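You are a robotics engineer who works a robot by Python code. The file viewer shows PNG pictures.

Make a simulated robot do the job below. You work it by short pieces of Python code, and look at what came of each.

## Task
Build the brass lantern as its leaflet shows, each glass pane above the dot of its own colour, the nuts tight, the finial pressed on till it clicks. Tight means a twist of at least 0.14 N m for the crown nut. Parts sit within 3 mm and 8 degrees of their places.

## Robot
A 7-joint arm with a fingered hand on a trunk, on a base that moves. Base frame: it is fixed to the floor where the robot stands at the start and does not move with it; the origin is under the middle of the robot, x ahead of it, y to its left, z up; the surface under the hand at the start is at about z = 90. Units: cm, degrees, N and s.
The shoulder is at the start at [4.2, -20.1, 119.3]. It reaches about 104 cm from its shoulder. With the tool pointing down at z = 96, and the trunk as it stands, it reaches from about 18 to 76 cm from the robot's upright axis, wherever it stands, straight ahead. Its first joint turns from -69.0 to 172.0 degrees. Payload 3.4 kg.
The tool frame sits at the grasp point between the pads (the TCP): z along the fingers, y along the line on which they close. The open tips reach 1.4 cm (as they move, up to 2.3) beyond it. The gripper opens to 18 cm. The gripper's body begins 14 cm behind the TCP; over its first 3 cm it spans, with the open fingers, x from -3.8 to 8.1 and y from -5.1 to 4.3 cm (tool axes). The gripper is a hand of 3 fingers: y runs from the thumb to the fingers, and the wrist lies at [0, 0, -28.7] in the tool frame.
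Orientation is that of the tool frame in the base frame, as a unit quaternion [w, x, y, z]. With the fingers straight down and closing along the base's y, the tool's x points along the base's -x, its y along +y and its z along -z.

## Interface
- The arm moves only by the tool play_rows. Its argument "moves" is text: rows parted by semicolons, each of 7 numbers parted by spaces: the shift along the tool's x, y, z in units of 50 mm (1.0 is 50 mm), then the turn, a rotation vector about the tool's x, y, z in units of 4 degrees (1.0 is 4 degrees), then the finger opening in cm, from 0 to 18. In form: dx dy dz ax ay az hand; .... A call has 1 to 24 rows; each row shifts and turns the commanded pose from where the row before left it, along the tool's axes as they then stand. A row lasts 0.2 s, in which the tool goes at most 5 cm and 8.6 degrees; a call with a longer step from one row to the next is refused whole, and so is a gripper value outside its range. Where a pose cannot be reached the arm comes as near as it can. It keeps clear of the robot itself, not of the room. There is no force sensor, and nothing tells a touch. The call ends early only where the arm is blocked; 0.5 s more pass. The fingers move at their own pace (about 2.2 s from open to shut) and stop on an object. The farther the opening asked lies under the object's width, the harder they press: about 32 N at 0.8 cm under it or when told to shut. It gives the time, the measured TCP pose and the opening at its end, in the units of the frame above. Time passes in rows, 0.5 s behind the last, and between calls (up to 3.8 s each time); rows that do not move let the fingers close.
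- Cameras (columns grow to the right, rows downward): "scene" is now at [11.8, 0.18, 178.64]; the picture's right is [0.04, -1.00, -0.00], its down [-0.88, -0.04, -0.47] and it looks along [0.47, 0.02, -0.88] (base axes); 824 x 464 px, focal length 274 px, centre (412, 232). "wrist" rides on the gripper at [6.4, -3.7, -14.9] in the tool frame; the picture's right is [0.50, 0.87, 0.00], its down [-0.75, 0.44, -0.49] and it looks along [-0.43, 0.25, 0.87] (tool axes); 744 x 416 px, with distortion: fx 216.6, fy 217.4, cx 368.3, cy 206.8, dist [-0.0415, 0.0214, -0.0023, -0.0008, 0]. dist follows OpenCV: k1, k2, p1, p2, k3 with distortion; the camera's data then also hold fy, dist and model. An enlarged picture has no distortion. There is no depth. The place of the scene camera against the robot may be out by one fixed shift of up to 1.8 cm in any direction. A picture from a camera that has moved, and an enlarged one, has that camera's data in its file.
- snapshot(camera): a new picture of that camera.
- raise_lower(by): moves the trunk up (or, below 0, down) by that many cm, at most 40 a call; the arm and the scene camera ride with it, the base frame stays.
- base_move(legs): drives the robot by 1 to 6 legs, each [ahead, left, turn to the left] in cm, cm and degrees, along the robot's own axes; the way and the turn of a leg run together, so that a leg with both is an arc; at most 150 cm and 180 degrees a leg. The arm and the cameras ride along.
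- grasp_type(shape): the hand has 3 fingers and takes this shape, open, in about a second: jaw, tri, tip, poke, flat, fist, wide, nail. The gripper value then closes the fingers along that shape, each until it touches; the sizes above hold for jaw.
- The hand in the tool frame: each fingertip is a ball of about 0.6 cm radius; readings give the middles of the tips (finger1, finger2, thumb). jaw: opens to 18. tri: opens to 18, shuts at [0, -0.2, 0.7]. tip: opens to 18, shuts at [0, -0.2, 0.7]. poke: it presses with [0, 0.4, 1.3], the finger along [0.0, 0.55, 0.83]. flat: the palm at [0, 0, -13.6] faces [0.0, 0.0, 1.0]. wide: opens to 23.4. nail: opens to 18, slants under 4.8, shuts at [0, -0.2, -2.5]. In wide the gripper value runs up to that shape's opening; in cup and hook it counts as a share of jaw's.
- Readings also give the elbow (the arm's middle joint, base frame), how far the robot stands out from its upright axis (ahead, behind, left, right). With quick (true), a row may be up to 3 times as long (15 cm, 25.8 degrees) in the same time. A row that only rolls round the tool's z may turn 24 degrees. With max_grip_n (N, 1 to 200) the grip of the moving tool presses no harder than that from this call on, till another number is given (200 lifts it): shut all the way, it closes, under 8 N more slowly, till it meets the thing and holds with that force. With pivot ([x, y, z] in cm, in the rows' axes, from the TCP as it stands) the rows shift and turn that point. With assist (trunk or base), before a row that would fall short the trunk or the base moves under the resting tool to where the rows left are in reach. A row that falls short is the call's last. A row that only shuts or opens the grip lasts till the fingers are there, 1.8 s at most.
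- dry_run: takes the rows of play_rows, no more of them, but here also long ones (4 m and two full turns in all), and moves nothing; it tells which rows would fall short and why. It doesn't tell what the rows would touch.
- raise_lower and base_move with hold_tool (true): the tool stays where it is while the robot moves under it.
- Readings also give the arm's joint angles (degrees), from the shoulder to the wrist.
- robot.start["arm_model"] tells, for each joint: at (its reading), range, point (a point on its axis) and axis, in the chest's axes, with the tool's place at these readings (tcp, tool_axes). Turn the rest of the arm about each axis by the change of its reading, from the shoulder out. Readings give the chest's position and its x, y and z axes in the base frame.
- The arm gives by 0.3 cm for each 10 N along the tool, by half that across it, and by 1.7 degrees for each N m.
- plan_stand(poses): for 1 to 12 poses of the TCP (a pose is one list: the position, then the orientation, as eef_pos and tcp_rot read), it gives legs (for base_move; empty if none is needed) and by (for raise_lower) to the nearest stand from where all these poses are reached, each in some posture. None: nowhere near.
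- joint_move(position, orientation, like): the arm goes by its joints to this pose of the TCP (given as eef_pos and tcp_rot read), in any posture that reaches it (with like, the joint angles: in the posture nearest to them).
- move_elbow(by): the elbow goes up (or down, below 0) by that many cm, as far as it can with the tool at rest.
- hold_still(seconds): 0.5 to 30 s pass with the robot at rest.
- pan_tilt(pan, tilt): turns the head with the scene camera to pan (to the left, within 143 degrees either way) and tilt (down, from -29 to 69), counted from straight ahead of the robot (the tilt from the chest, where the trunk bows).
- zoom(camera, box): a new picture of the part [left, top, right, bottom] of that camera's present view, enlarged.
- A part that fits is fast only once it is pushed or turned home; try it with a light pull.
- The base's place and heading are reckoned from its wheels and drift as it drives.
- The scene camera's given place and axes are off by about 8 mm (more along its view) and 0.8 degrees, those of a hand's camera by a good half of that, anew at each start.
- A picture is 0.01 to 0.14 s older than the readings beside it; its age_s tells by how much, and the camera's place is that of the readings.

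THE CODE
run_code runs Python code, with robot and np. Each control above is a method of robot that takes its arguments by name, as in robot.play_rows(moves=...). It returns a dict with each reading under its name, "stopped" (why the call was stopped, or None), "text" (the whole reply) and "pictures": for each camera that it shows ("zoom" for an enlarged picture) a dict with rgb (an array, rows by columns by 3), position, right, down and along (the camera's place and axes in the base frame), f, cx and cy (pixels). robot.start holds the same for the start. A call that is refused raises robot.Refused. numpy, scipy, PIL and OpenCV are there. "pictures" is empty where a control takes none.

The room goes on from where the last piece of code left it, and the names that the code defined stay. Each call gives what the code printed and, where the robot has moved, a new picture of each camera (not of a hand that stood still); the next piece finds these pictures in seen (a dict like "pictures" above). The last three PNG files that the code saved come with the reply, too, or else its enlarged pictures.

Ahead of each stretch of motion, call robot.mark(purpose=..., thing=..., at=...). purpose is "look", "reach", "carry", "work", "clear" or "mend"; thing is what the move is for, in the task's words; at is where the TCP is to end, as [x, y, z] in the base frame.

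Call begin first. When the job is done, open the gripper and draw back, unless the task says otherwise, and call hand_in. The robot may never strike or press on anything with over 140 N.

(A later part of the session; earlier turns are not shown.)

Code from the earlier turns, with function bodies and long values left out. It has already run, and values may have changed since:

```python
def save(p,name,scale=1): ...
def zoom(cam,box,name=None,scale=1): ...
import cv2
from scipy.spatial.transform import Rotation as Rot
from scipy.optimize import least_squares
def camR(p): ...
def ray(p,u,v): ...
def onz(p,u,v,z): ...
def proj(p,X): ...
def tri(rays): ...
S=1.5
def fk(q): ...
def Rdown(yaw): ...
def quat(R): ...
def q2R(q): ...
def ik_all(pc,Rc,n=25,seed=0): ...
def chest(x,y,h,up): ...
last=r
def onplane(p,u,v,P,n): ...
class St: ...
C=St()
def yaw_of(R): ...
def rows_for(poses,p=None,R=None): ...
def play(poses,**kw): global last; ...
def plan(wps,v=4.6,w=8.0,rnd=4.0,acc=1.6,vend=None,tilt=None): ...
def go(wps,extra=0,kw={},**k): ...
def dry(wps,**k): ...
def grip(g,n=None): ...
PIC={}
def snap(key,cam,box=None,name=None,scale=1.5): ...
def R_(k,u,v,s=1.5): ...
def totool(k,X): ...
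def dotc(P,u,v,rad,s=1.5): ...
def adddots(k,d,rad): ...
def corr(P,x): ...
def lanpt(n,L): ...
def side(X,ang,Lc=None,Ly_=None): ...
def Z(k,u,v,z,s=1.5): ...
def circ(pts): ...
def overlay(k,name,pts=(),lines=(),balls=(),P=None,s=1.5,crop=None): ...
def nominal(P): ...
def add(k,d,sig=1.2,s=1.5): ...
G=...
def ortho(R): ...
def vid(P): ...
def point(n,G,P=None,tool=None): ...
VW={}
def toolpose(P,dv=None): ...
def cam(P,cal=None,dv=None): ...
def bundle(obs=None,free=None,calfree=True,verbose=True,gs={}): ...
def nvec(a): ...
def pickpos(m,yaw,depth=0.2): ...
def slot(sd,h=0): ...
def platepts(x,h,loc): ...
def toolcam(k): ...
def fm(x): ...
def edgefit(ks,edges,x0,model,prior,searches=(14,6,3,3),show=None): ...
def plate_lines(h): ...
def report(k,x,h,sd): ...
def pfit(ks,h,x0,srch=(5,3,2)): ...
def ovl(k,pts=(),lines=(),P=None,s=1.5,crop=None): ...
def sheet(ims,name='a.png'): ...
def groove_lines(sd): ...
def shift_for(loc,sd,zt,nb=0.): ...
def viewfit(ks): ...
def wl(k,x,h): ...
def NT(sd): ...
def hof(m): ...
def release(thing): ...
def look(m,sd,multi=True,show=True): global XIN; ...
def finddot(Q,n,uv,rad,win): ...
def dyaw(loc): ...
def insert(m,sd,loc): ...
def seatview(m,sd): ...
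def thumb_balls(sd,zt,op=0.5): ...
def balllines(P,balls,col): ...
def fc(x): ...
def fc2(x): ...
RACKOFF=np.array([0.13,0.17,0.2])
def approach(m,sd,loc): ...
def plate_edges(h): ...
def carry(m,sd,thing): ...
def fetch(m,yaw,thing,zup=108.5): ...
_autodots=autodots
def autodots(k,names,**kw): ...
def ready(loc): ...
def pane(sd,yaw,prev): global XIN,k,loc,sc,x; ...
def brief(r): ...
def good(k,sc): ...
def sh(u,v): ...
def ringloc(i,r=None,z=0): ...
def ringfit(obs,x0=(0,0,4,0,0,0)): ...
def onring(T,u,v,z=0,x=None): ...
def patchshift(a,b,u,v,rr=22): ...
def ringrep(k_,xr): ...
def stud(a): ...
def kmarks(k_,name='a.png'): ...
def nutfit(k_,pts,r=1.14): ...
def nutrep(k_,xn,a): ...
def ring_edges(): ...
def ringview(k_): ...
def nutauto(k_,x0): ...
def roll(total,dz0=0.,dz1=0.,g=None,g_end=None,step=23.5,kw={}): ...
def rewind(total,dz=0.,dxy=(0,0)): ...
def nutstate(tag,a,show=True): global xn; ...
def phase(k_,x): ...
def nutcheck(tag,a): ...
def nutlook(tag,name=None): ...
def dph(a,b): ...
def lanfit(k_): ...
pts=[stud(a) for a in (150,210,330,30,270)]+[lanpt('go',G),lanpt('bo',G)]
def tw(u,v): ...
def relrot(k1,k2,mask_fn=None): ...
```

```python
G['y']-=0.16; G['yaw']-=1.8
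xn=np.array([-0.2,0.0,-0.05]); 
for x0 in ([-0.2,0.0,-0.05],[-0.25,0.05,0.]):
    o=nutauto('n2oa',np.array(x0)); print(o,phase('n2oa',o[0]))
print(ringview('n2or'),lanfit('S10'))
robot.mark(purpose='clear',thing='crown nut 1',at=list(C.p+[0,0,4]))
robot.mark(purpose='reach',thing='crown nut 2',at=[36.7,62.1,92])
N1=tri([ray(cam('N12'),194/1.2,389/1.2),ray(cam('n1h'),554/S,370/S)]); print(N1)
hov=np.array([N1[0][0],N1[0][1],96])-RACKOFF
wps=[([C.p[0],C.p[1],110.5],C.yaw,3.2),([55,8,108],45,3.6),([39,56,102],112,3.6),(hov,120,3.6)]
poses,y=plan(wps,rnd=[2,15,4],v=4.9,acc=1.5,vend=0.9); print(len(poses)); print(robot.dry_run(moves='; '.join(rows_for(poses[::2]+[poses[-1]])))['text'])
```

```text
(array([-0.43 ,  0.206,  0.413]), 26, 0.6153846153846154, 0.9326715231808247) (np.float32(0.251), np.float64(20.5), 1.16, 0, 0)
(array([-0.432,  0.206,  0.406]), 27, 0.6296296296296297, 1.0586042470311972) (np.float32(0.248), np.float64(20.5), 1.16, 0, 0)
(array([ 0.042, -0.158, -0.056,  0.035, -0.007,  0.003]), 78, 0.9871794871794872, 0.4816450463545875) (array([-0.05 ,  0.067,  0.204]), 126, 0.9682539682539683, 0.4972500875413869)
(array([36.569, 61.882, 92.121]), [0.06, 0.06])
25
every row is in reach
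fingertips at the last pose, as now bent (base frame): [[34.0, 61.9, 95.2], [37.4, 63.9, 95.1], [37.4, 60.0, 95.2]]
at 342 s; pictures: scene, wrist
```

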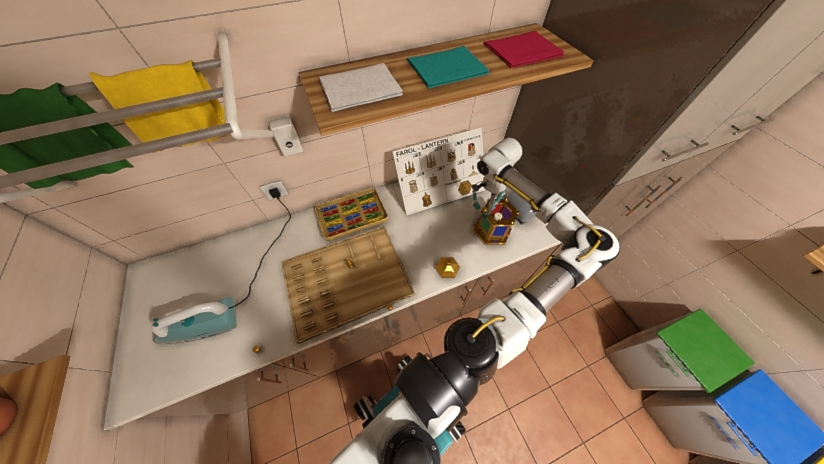

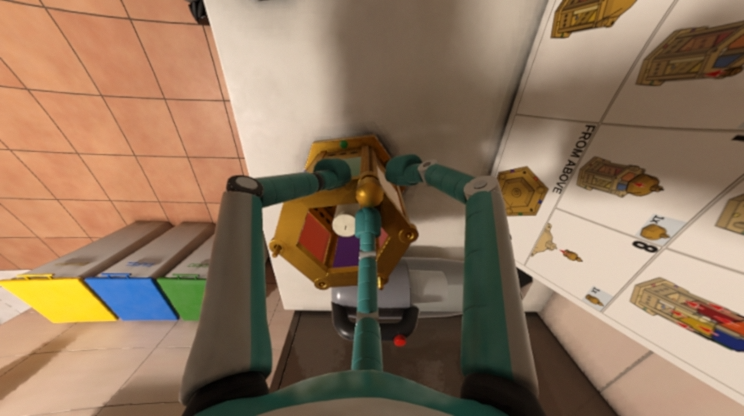

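```python
tgt=np.array([36.62,61.97,91.98])-np.array([0.03,0.28,0.22])
r=go([([C.p[0],C.p[1],110.5],C.yaw,3.2),([55,8,108],45,3.6),([38,58.5,101],114,3.6),(tgt+[0,0,4],120,3.6),(tgt,120,3.6)],rnd=[2,15,4,1.5],v=4.9,acc=1.5,vend=0.7)
snap('n1p','wrist',[330,140,406,215]); o=nutauto('n1pa' if False else 'n1p',np.array([-0.05,0.05,0.25])); print(o)
if np.linalg.norm(o[0][:2])<0.45:
    r=grip(0,12); snap('n1q','wrist',[330,140,406,215]); print(nutauto('n1q',np.array([-0.05,0.05,0.25])))
    sheet([ovl(t_,s=1.5,crop=(330,100,780,600)) for t_ in ['n1p','n1q']])
```

```text
t 348.7 pos [36.5, 61.92, 91.92] err [-0.09  0.23  0.16] rot [0.   0.   0.02] gap 3.41 stop None j7 -9.4
(array([0.005, 0.151, 0.252]), 4, 0.75, 0.22547533075100024)
t 350.6 pos [36.53, 61.91, 91.91] err [-0.06  0.22  0.15] rot [ 0.14 -0.08 -0.09] gap 0.0 stop None j7 -9.3
(array([0.045, 0.134, 0.253]), 12, 0.6666666666666666, 0.8021444709693152)
at 351 s; pictures: scene, wrist, a.png
```

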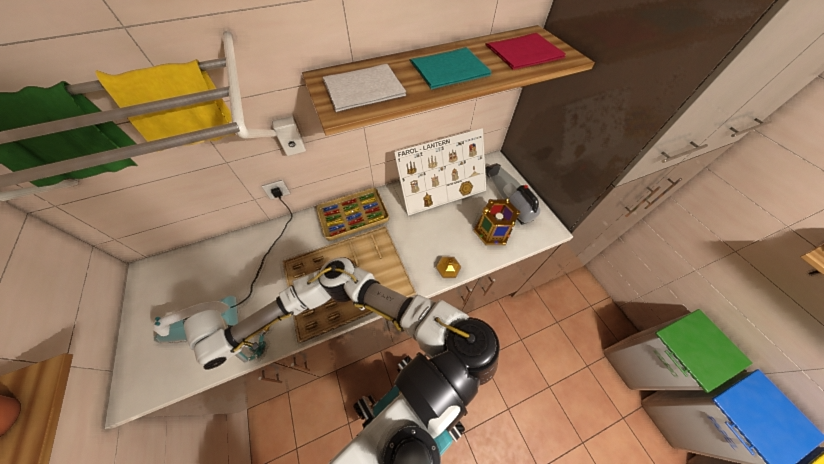

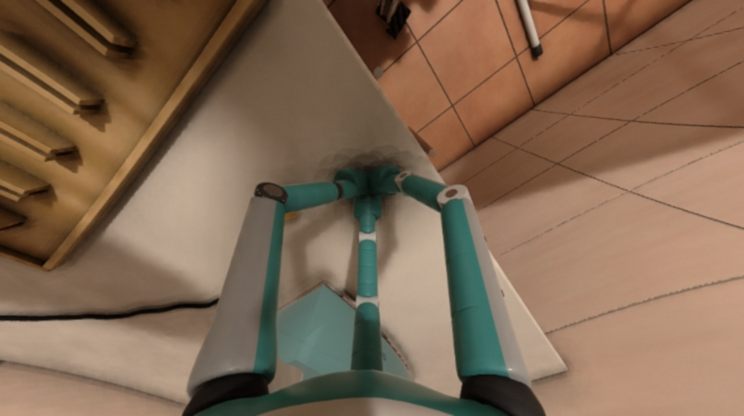

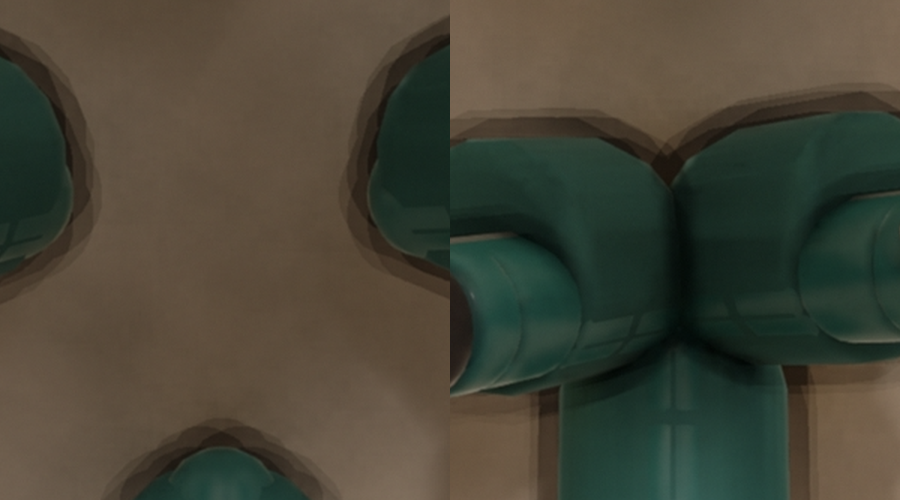

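```python
snap('lost_w','wrist',[240,170,350,260]); snap('lost_s','scene',[215,305,295,370])
sheet([ovl('lost_w',s=1.2,crop=(150,0,750,499)),ovl('lost_s',s=1.2,crop=(150,0,850,556))])
print(onz(cam('lost_w'),*( (np.array([290,216])-[295,215])*PIC['lost_w']['f']/216.6+[372,208]),91))
```

```text
[44.164 60.868 91.   ]
at 351 s; pictures: a.png
```

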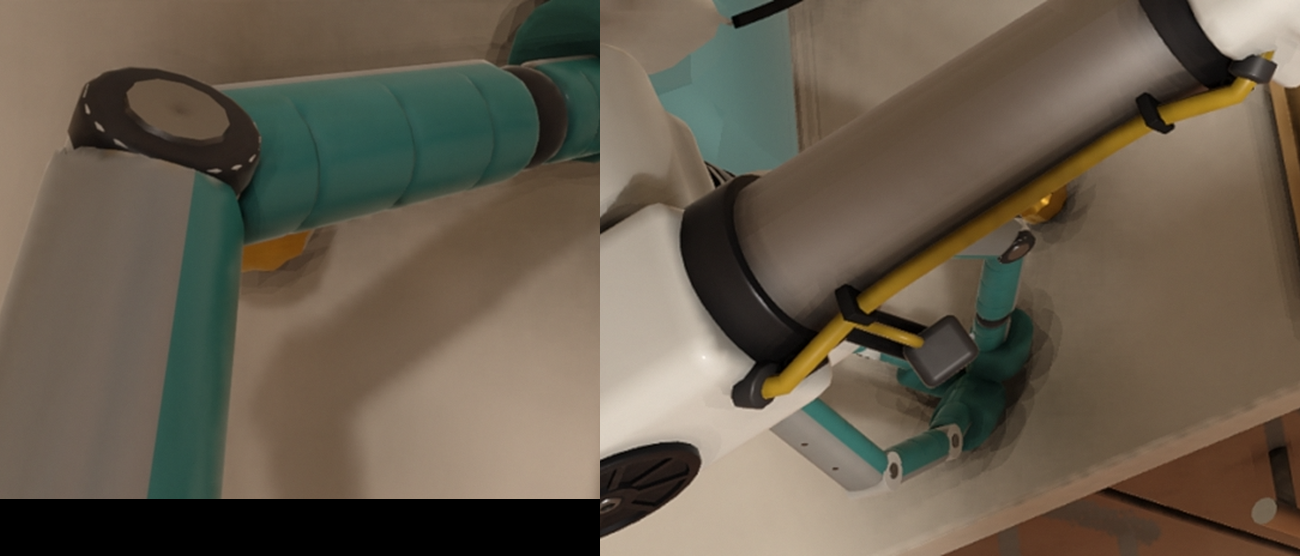

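```python
robot.mark(purpose='mend',thing='crown nut 2',at=[44.2,60.9,92])
r=go([(C.p+[0,0,4.5],None,3),([44.2,60.6,97],120,4.5)],rnd=2,v=3,acc=1.0,vend=0.7)
snap('n1r','wrist',[325,130,415,200]); snap('n1s','scene',[235,300,295,350])
sheet([ovl('n1r',s=1.5,crop=(250,50,850,624)),ovl('n1s',s=1.2,crop=(150,0,850,556))])
```

```text
t 352.6 pos [44.08, 60.58, 97.23] err [-0.12 -0.02  0.23] rot [0.08 0.14 0.02] gap 4.36 stop None j7 -17.4
at 353 s; pictures: scene, wrist, a.png
```

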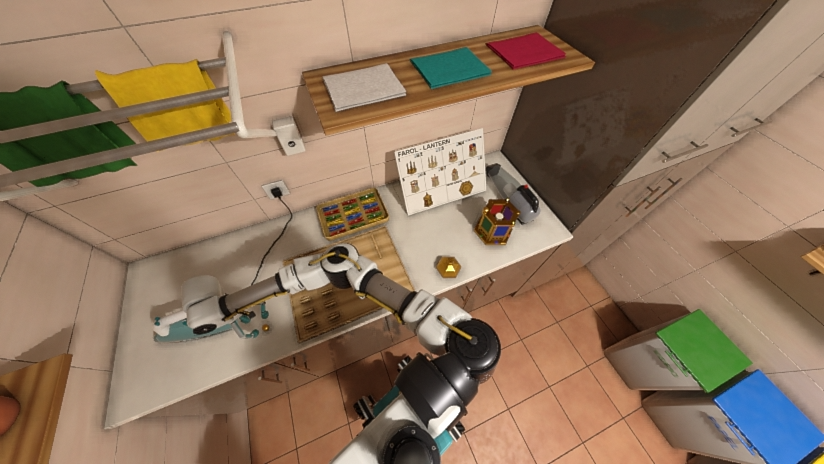

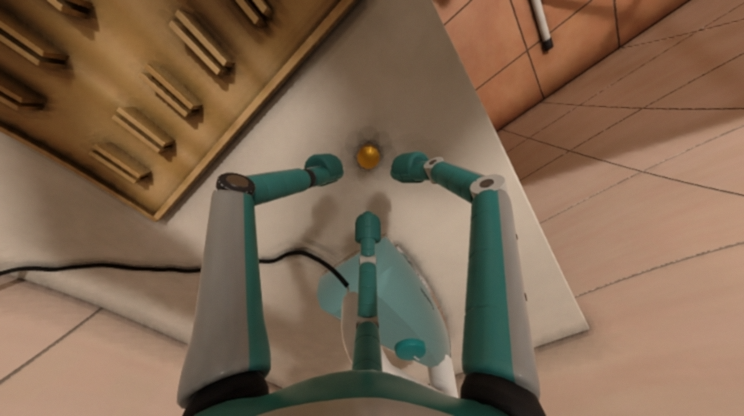

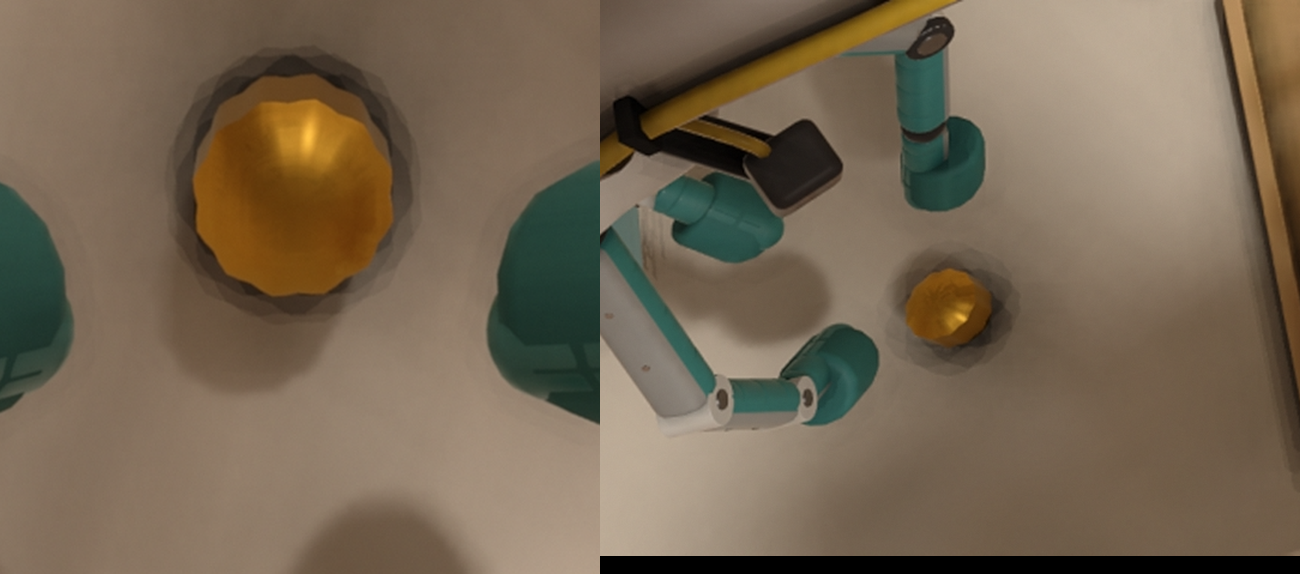

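```python
Q=cam('n1r'); c_=onz(Q,544/S,247/S,91.8); print(c_, np.linalg.norm(onz(Q,444/S,247/S,91.8)-onz(Q,643/S,247/S,91.8)))
snap('n1full','wrist'); print('iron',onz(cam('n1full'),380,238,90.5),onz(cam('n1full'),345,262,93),onz(cam('n1full'),349,293,98))
p,Rt=Q['tool']; print(p-C.p)
tgt=np.r_[c_[:2],91.98]-0.6*(p-C.p)-0.4*np.array([0.0,0.22,0.2])
r=go([(tgt+[0,0,3.5],None,4.0),(tgt,None,3.8)],v=1.3,acc=0.6,vend=0.5,rnd=0.5)
snap('n1p','wrist',[330,140,406,215]); o=nutauto('n1p',np.array([-0.05,0.05,0.25])); print(o)
if o[1]>20 and np.linalg.norm(o[0][:2])<0.45:
    r=grip(0,12); snap('n1q','wrist',[330,140,406,215]); print(nutauto('n1q',np.array([-0.05,0.05,0.25])))
sheet([ovl(t_,s=1.5,crop=(330,100,780,600)) for t_ in ['n1p','n1q']])
```

```text
[43.364 59.678 91.8  ] 2.2222887266309987
iron [47.531 69.87  90.5  ] [52.229 69.206 93.   ] [51.246 69.264 98.   ]
[-0.109  0.111  0.212]
t 354.3 pos [43.43, 59.72, 91.97] err [0.  0.2 0.2] rot [0.08 0.14 0.02] gap 3.91 stop None j7 -16.6
(array([ 0.04 , -0.058,  0.186]), 32, 0.71875, 0.9975399331857391)
t 355.8 pos [43.44, 59.72, 91.95] err [0.01 0.2  0.18] rot [ 0.11  0.03 -0.09] gap 1.68 stop None j7 -16.6
(array([-0.038,  0.159,  0.176]), 32, 0.6875, 0.9515453181600138)
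at 356 s; pictures: scene, wrist, a.png
```

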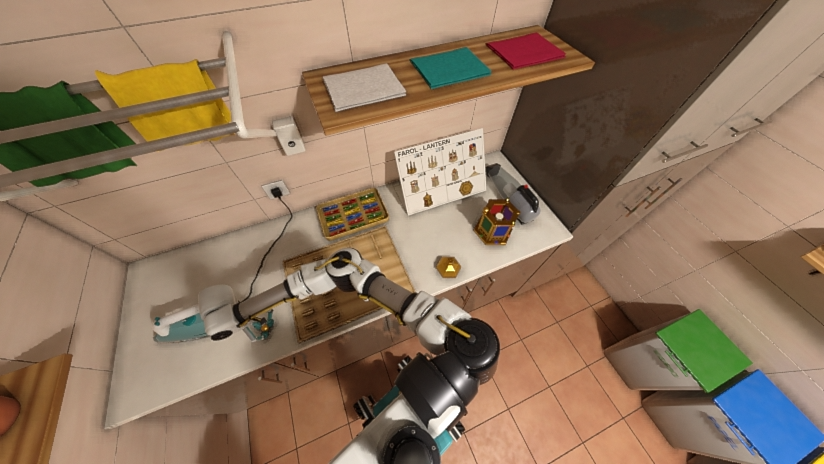

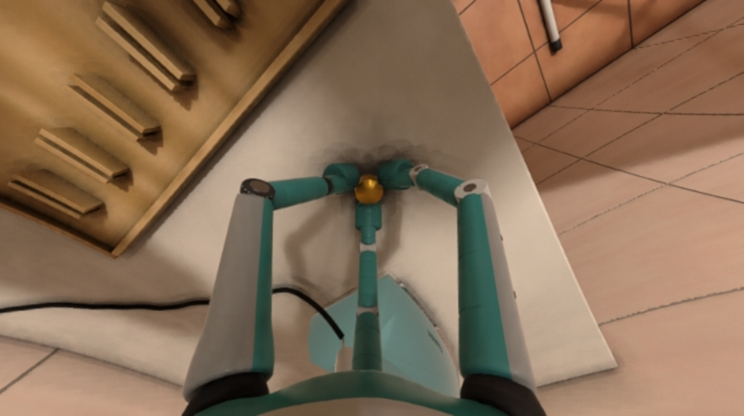

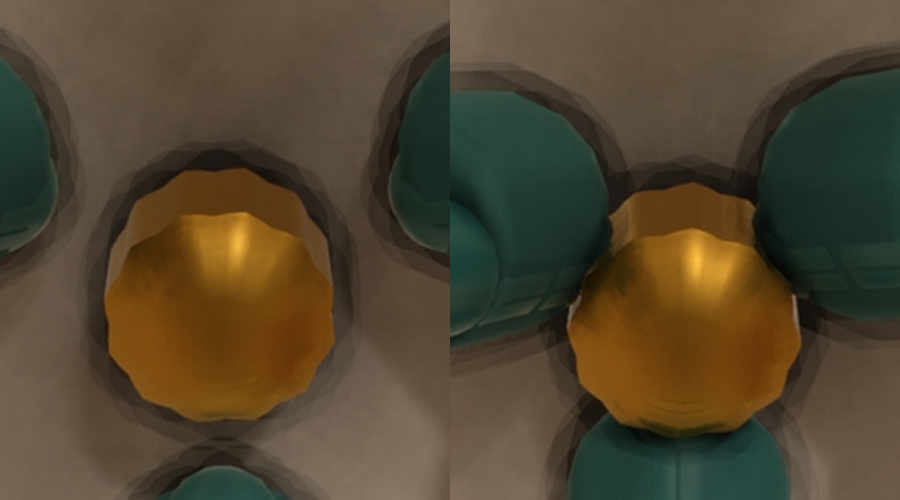

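```python
def nutcarry(a,yaw,thing,via):
    K=stud(a); robot.mark(purpose='carry',thing=thing,at=[K[0],K[1],107.1])
    T=K+[0,0,2.75]-np.array([-0.1,0.12,0.0]); p0=C.p.copy(); y0=C.yaw
    return go([(p0+[0,0,8],y0+3,None),(np.array(via,float),y0+(yaw-y0)*0.55,None),(T+[0,0,2.2],yaw-1,None),(T,yaw,None)],rnd=[5,15,1.5],v=4.9,acc=1.4,vend=0.7)
r=nutcarry(210,177,'crown nut 2',[54,10,110])
xn=np.array([-0.04,0.1,0.2]); nutlook('m1'); W,p=nutstate('m1',210,False); dn,off=nutrep('m1r',xn,210)
sheet([ovl('m1a',lines=kmarks('m1a'),s=1.5,crop=(330,100,780,600)),ovl('m1s',s=1.1,crop=(200,0,700,500)),ovl('m1r',lines=[([e[0],e[1]],(0,255,255)) for e in ring_edges()],s=1.2,crop=(100,0,700,500))])
```

```text
t 362.8 pos [55.85, -40.35, 108.69] err [-0.27 -0.05 -0.2 ] rot [ 0.4  -0.25 -0.4 ] gap 1.82 stop None j7 -162.8
m1 view [ 0.002 -0.013 -0.003  0.006 -0.038 -0.037] 121 0.98 | nut in tool [-0.062  0.163  0.185] 32 0.75
   band top over ring 3.571 (on axis 3.781) xy off [-0.314 -0.042] tool axis off [-0.153 -0.11 ] true-cmd [-0.257  0.005 -0.214] yaw lag -0.48
nut bottom - stud top [-0.305 -0.029  0.551] tool axis - stud [-0.146 -0.101  0.536] true-cmd [-0.257  0.005 -0.214]
at 363 s; pictures: scene, wrist, a.png
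```

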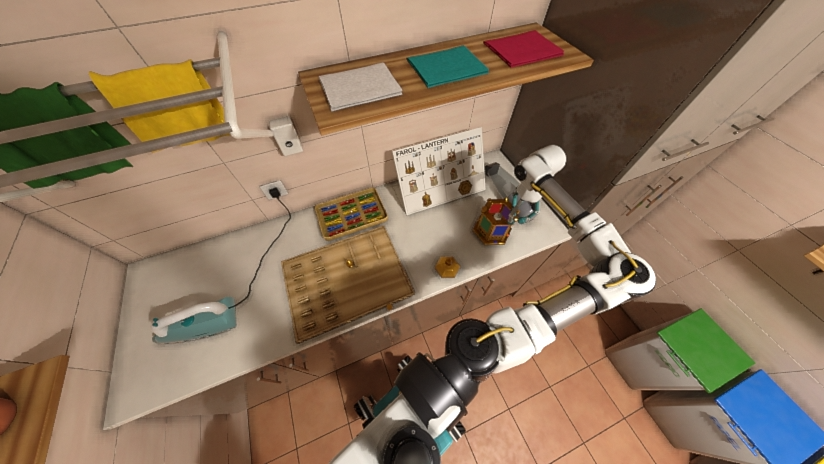

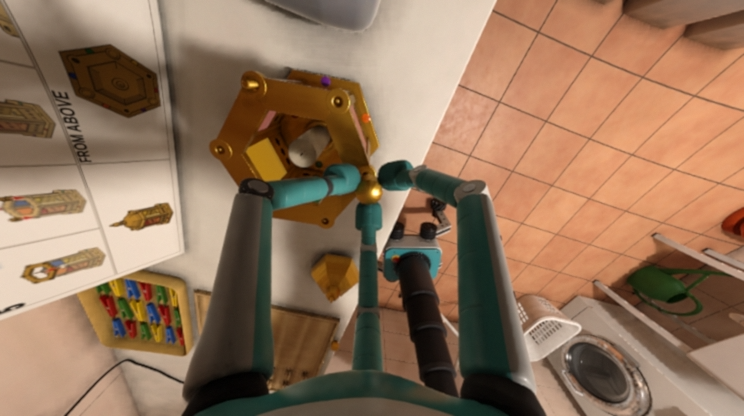

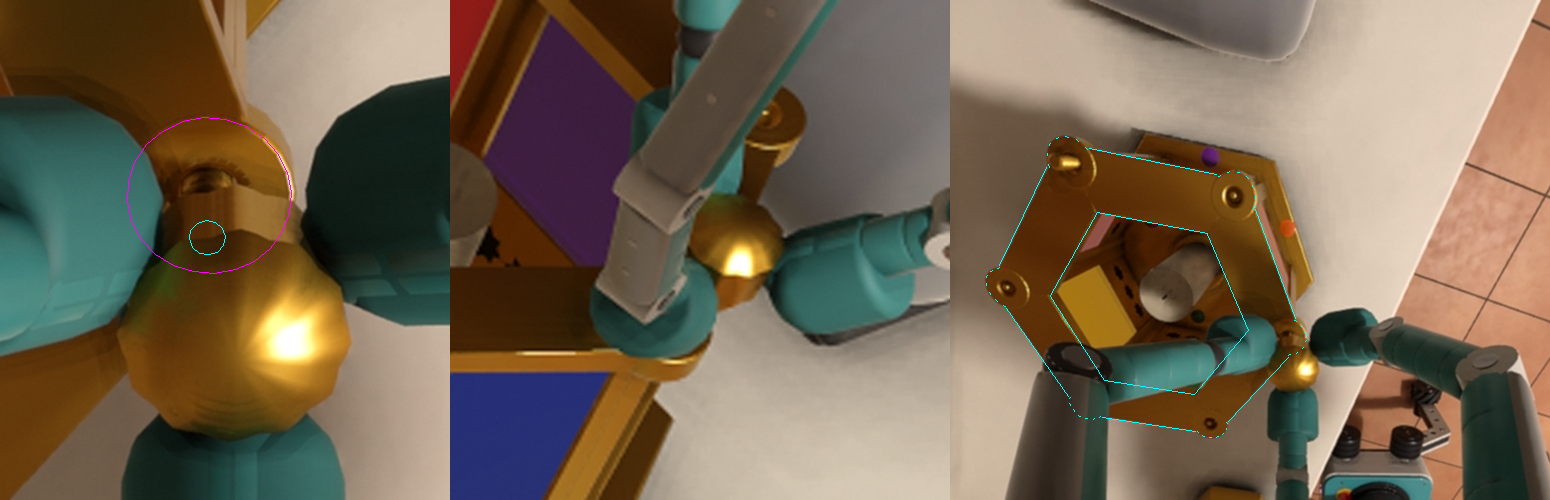

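```python
p1=C.p+[0.2,0.02,0]
r=go([(p1+[0,0,-0.15],None,None),(p1+[0,0,-0.55],None,None)],v=0.3,acc=0.2,rnd=0.05)
nutlook('m2'); W,p=nutstate('m2',210,False); dn,off=nutrep('m2r',xn,210)
sheet([ovl('m2a',lines=kmarks('m2a'),s=1.5,crop=(330,100,780,600)),ovl('m2s',s=1.1,crop=(200,0,700,500))])
```

```text
t 363.8 pos [56.05, -40.07, 108.34] err [-0.27  0.21  0.  ] rot [ 0.4  -0.25 -0.4 ] gap 1.82 stop None j7 -162.6
m2 view [ 0.001 -0.107  0.003 -0.005 -0.015 -0.044] 124 0.96 | nut in tool [-0.053  0.156  0.165] 32 0.72
   band top over ring 3.291 (on axis 3.548) xy off [-0.097  0.088] tool axis off [0.058 0.029] true-cmd [-0.245  0.125  0.036] yaw lag -0.42
nut bottom - stud top [-0.089  0.1    0.271] tool axis - stud [0.064 0.037 0.236] true-cmd [-0.245  0.125  0.036]
at 364 s; pictures: scene, wrist, a.png
```

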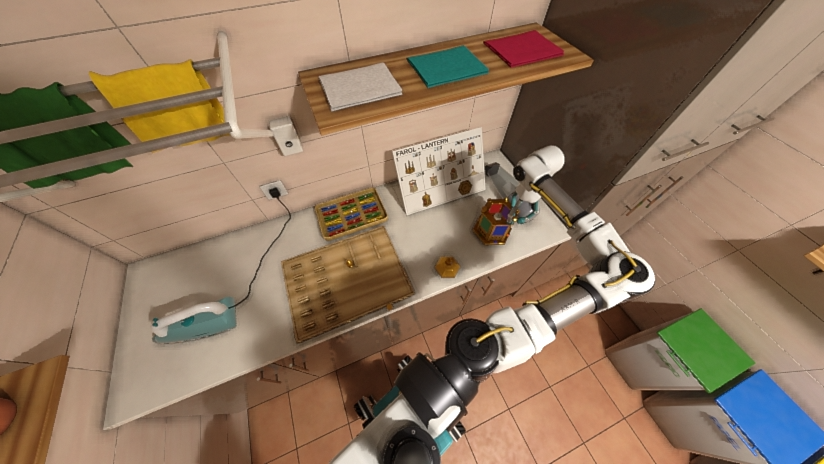

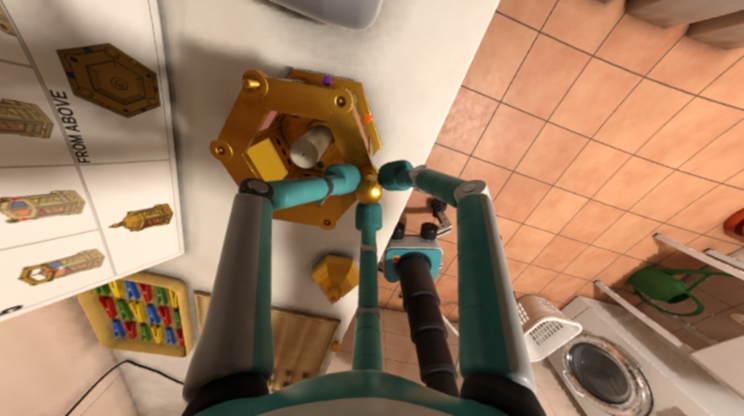

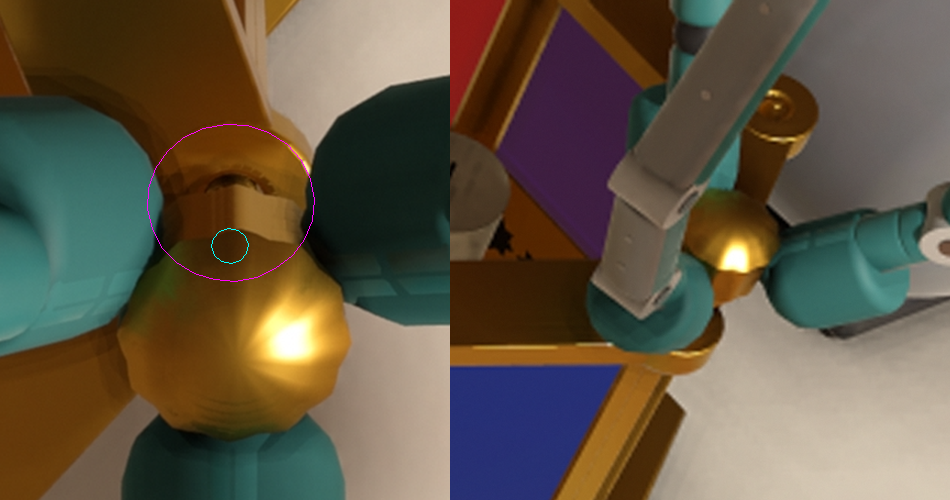

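```python
p1=C.p.copy()
r=go([([p1[0],p1[1]-0.02,107.6],None,None),([p1[0]-0.05,p1[1]-0.03,106.76],None,None)],v=0.4,acc=0.25,vend=0.2,rnd=0.1)
h0,ph0=nutcheck('m3',210)
if r['eef_pos'][2]-C.p[2]<0.35 and xn[2]>-0.05:
    robot.mark(purpose='work',thing='crown nut 2',at=list(C.p+[0,0,-0.2]))
    r=roll(-326,dz1=-0.07); h1,ph1=nutcheck('m4',210)
    r=rewind(326,dz=0.1); r=grip(0,12); h2,ph2=nutcheck('m5',210)
    r=roll(-326,dz0=-0.08,dz1=-0.06); h3,ph3=nutcheck('m6',210)
    sheet([ovl(t_+'a',s=1.5,crop=(370,150,730,600)) for t_ in ['m3','m4','m5','m6']])
```

```text
t 365.4 pos [55.98, -40.12, 107.01] err [-0.29  0.19  0.25] rot [ 0.15 -0.49  0.08] gap 1.81 stop None j7 -163.0
m3 view [-0.028 -0.007  0.006 -0.014 -0.025 -0.415] 126 0.95 | nut in tool [-0.044  0.068  0.093] 32 0.78
   band top over ring 1.990 (on axis 2.108) xy off [-0.03   0.046] tool axis off [0.04  0.001] true-cmd [-0.216  0.129  0.24 ] yaw lag -0.36
   PHASE (np.float32(0.725), np.float64(2.5))
t 369.3 pos [55.95, -40.11, 106.76] err [-0.32  0.2   0.07] rot [-0.01 -0.26 -0.18] gap 1.88 stop None j7 163.3
m4 view [ 0.196  0.012  0.13  -0.481 -0.008 -0.086] 124 0.95 | nut in tool [-0.04   0.11   0.039] 31 0.77
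   band top over ring 1.910 (on axis 2.035) xy off [-0.021  0.081] tool axis off [0.097 0.099] true-cmd [-0.156  0.234  0.176] yaw lag -0.24
   PHASE (np.float32(0.702), np.float64(0.5))
t 374.1 pos [55.93, -40.13, 106.72] err [-0.34  0.18 -0.07] rot [ 0.4  -0.25 -0.24] gap 3.3 stop None j7 -163.0
t 375.4 pos [55.97, -40.13, 106.69] err [-0.3   0.18 -0.1 ] rot [ 0.4  -0.25 -0.4 ] gap 1.91 stop None j7 -162.9
m5 view [-0.021 -0.097  0.053 -0.014 -0.037 -0.107] 122 0.96 | nut in tool [-0.102  0.006 -0.025] 32 0.78
   band top over ring 1.838 (on axis 2.067) xy off [-0.036  0.104] tool axis off [-0.032  0.008] true-cmd [-0.286  0.133 -0.062] yaw lag -0.43
   PHASE (np.float32(0.725), np.float64(26.5))
t 379.4 pos [55.97, -40.11, 106.59] err [-0.3   0.2  -0.06] rot [-0.16 -0.04  0.18] gap 2.02 stop None j7 162.9
m6 view [ 0.029  0.001  0.08  -0.956 -0.004 -0.055] 123 0.97 | nut in tool [-0.042  0.006 -0.134] 30 0.7
   band top over ring 1.906 (on axis 2.037) xy off [-0.015  0.102] tool axis off [0.012 0.055] true-cmd [-0.238  0.198  0.039] yaw lag 0.11
   PHASE (np.float32(0.678), np.float64(25.5))
at 379 s; pictures: scene, wrist, a.png
```

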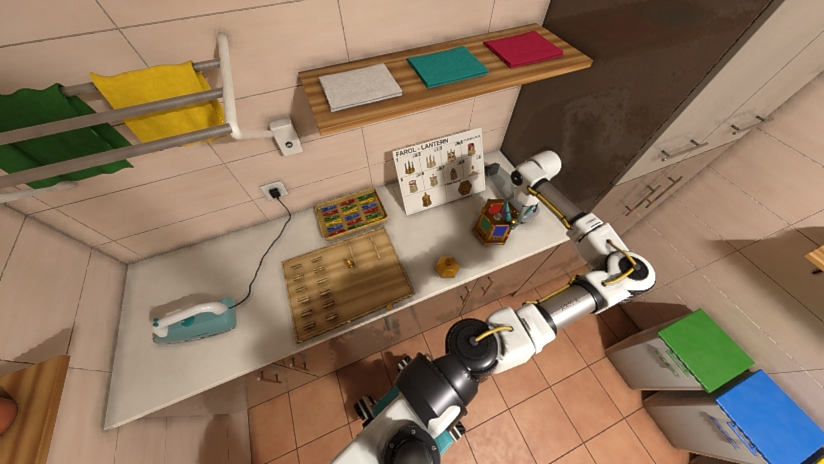

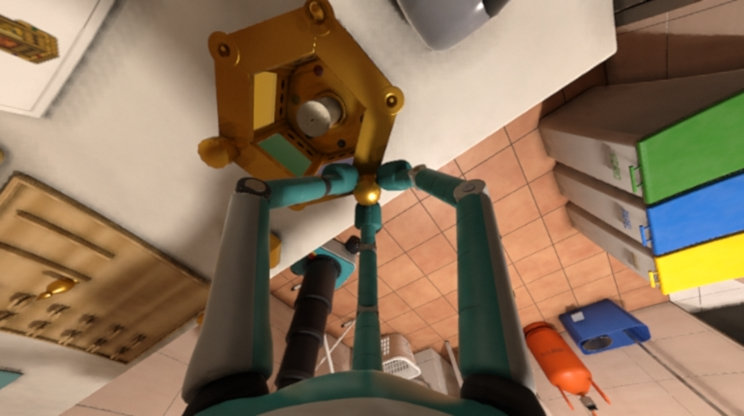

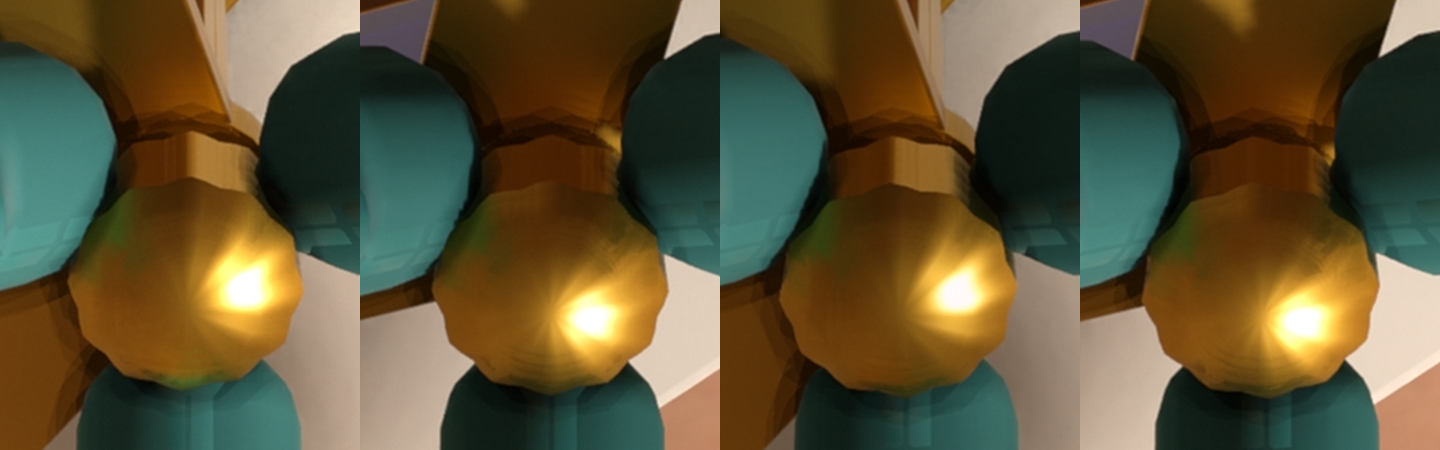

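```python
r=rewind(326,dz=0.15); xn=np.array([-0.08,0.02,0.1]); h4,ph4=nutcheck('m7',210); r=grip(0,12); h5,ph5=nutcheck('m8',210)
sheet([ovl(t_+'s',s=1.3,crop=(330,170,700,560)) for t_ in ['m3','m5','m7','m8']])
```

```text
t 384.2 pos [55.92, -40.14, 106.77] err [-0.35  0.17 -0.03] rot [ 0.25  0.07 -0.08] gap 3.23 stop None j7 -163.0
m7 view [ 0.045 -0.003  0.073 -0.006 -0.013 -0.368] 121 0.95 | nut in tool [-0.088  0.031  0.108] 32 0.78
   band top over ring 1.779 (on axis 2.038) xy off [-0.035  0.119] tool axis off [-0.01   0.031] true-cmd [-0.26   0.158  0.003] yaw lag -0.43
   PHASE (np.float32(0.726), np.float64(21.5))
t 385.4 pos [55.97, -40.12, 106.75] err [-0.3   0.19 -0.05] rot [ 0.16 -0.   -0.24] gap 1.76 stop None j7 -162.9
m8 view [ 0.012 -0.034  0.068 -0.02  -0.035 -0.051] 127 0.95 | nut in tool [-0.07   0.103  0.114] 31 0.81
   band top over ring 1.750 (on axis 1.975) xy off [-0.047  0.096] tool axis off [0.053 0.022] true-cmd [-0.198  0.149 -0.02 ] yaw lag -0.28
   PHASE (np.float32(0.713), np.float64(21.5))
at 385 s; pictures: scene, wrist, a.png
```

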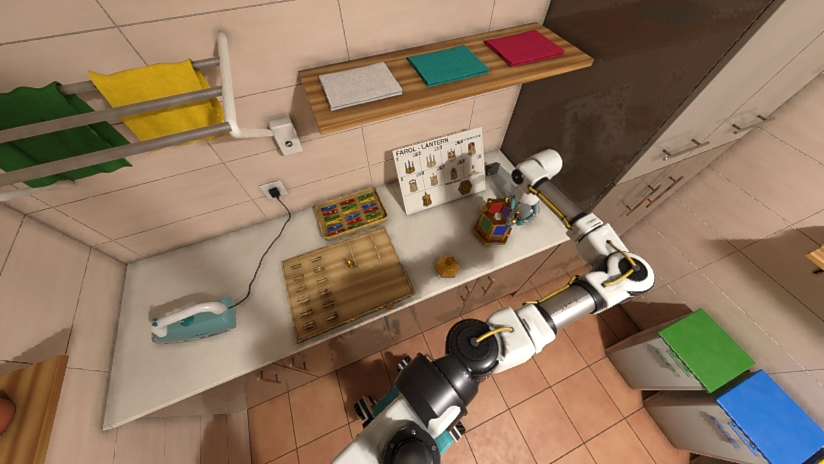

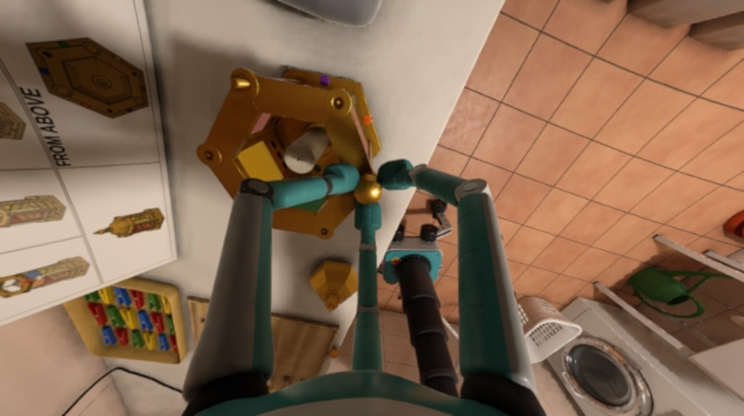

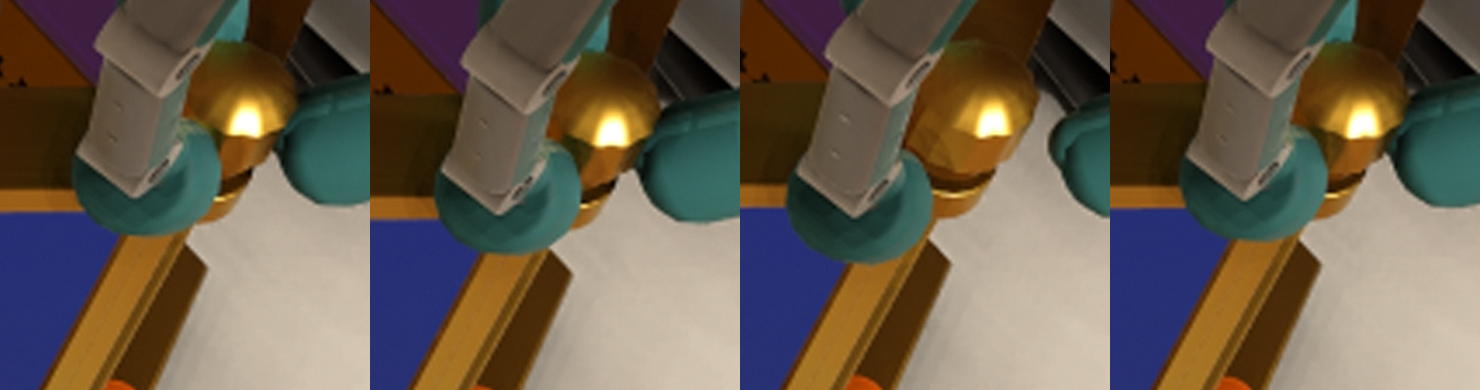

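```python
def slipped(ph0,ph1):
    t=np.array(last['fingertips']); tang=(t[0,:2]@[-0.5,0.866]+t[1,:2]@[-0.5,-0.866])/2
    print('   dphase %.1f tang %.2f'%(dph(ph0,ph1),tang)); return abs(dph(ph0,ph1))>5 or tang<-0.2
tags=['m8']; ph0=ph5
r=roll(-326,dz0=-0.06,dz1=-0.05); h,ph=nutcheck('m9',210); tags.append('m9'); done=slipped(ph0,ph)
if not done:
    r=rewind(326,dz=0.05); r=grip(0,14); h,ph0=nutcheck('m10',210); tags.append('m10')
    for i in range(2):
        r=roll(-163,dz0=-0.04); h,ph=nutcheck('m11%d'%i,210); tags.append('m11%d'%i); done=slipped(ph0,ph); ph0=ph
        if done: break
print(done); sheet([ovl(t_+'a',s=1.5,crop=(400,150,700,600)) for t_ in tags])
```

```text
t 389.4 pos [56.06, -40.11, 106.75] err [-0.21  0.2   0.06] rot [ 0.04 -0.16 -0.08] gap 1.84 stop None j7 163.0
m9 view [ 0.065  0.01   0.06  -1.02   0.009 -0.1  ] 122 0.93 | nut in tool [-0.087  0.081  0.023] 30 0.73
   band top over ring 1.800 (on axis 1.978) xy off [-0.034  0.111] tool axis off [0.081 0.067] true-cmd [-0.17   0.209  0.051] yaw lag -0.23
   PHASE (np.float32(0.702), np.float64(25.0))
   dphase 3.5 tang 0.01
t 394.3 pos [55.91, -40.16, 106.77] err [-0.36  0.15  0.03] rot [ 0.4  -0.09 -0.08] gap 3.3 stop None j7 -163.3
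t 395.9 pos [55.95, -40.14, 106.73] err [-0.32  0.17 -0.01] rot [ 0.4  -0.09 -0.16] gap 1.95 stop None j7 -163.2
m10 view [ 0.006 -0.039  0.026 -0.022 -0.012 -0.051] 121 0.98 | nut in tool [-0.068  0.079  0.105] 32 0.81
   band top over ring 1.752 (on axis 1.906) xy off [-0.02   0.072] tool axis off [0.056 0.004] true-cmd [-0.196  0.129  0.033] yaw lag -0.20
   PHASE (np.float32(0.709), np.float64(21.5))
t 398.3 pos [55.89, -40.14, 106.71] err [-0.38  0.17  0.01] rot [ 0.18 -0.14  0.06] gap 1.99 stop None j7 -0.2
m110 view [ 0.156 -0.096 -0.005 -0.007 -0.006  0.021] 98 0.95 | nut in tool [-0.025  0.069  0.067] 32 0.78
   band top over ring 1.681 (on axis 2.055) xy off [ 0.166 -0.083] tool axis off [ 0.095 -0.074] true-cmd [-0.158  0.054 -0.036] yaw lag 0.10
   PHASE (np.float32(0.697), np.float64(12.5))
   dphase -9.0 tang -0.26
True
at 398 s; pictures: scene, wrist, a.png
```

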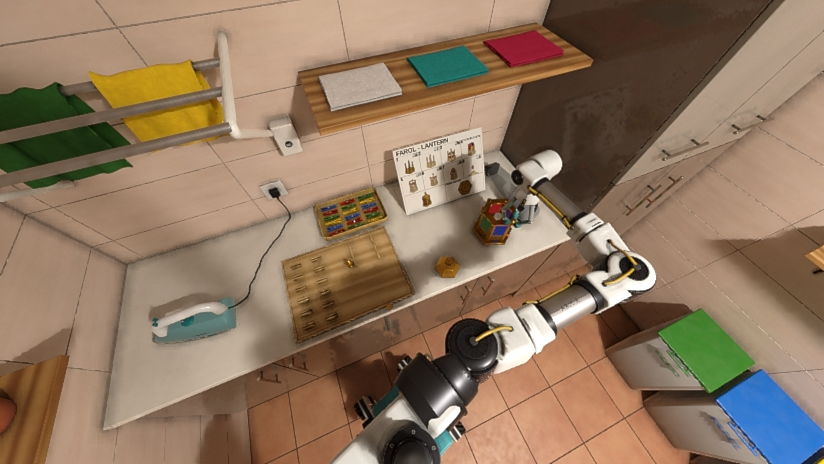

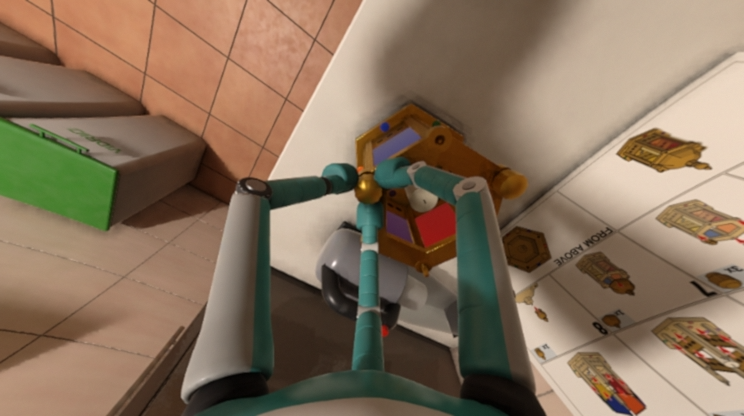

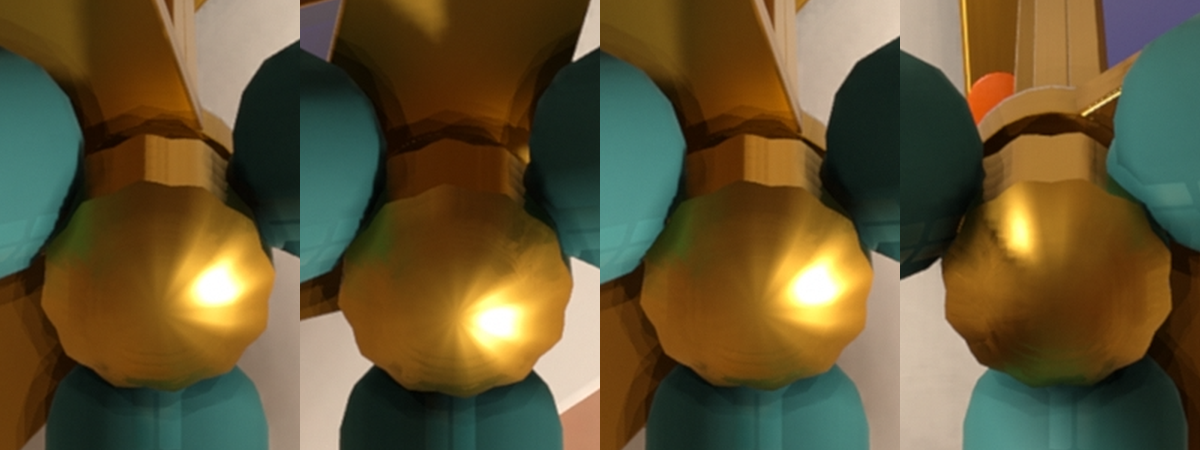

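```python
import inspect
robot.mark(purpose='work',thing='crown nut 2',at=[float(x) for x in C.p])
play([(C.p,C.R,0)]*2,max_grip_n=24)
roll(-30,step=9)
snap('tw2a','wrist',[100,20,744,400]); snap('tw2an','wrist',[330,140,406,215])
print(last['eef_pos'],last['tcp_rot'],last['fingertips'],last['joint angles'] if 'joint angles' in last else None)
play([(C.p,C.R,3.2)]*2)
snap('tw2b','wrist',[100,20,744,400]); snap('tw2bn','wrist',[330,140,406,215])
print(last['eef_pos'],last['tcp_rot'])
relrot('tw2a','tw2b')
snap('S2','scene',[472,188,532,244]); print(lanfit('S2'))
```

```text
t 399.0 pos [55.93, -40.2, 106.7] err [-0.34  0.11  0.  ] rot [ 0.18 -0.14  0.22] gap 1.99 stop None j7 -0.2
t 400.6 pos [56.06, -39.73, 106.53] err [-0.21  0.58 -0.17] rot [ 0.3  -0.21  0.31] gap 0.55 stop None j7 29.7
[56.06, -39.73, 106.53] [-0.001, 0.797, 0.604, 0.003] [[-1.7, 0.52, -0.5], [1.38, -2.35, -1.18], [0.05, 1.19, -0.47]] [81.3, 111.6, -82.2, 99.5, 93.1, -88.5, 29.7]
t 402.4 pos [55.93, -40.04, 106.7] err [-0.34  0.27  0.  ] rot [ 0.05 -0.25 -0.1 ] gap 3.37 stop None j7 30.0
[55.93, -40.04, 106.7] [0.001, 0.799, 0.601, 0.002]
motion [-0.101 -0.474 -0.019 -0.092  0.09  -0.439] inliers floor 59 / 89 leaflet 74 / 80
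(array([-0.086, -0.008,  0.593]), 49, 0.8367346938775511, 0.9331287985842585)
at 402 s; pictures: scene, wrist, 556_zoom.png, 557_zoom.png, 558_zoom.png
```

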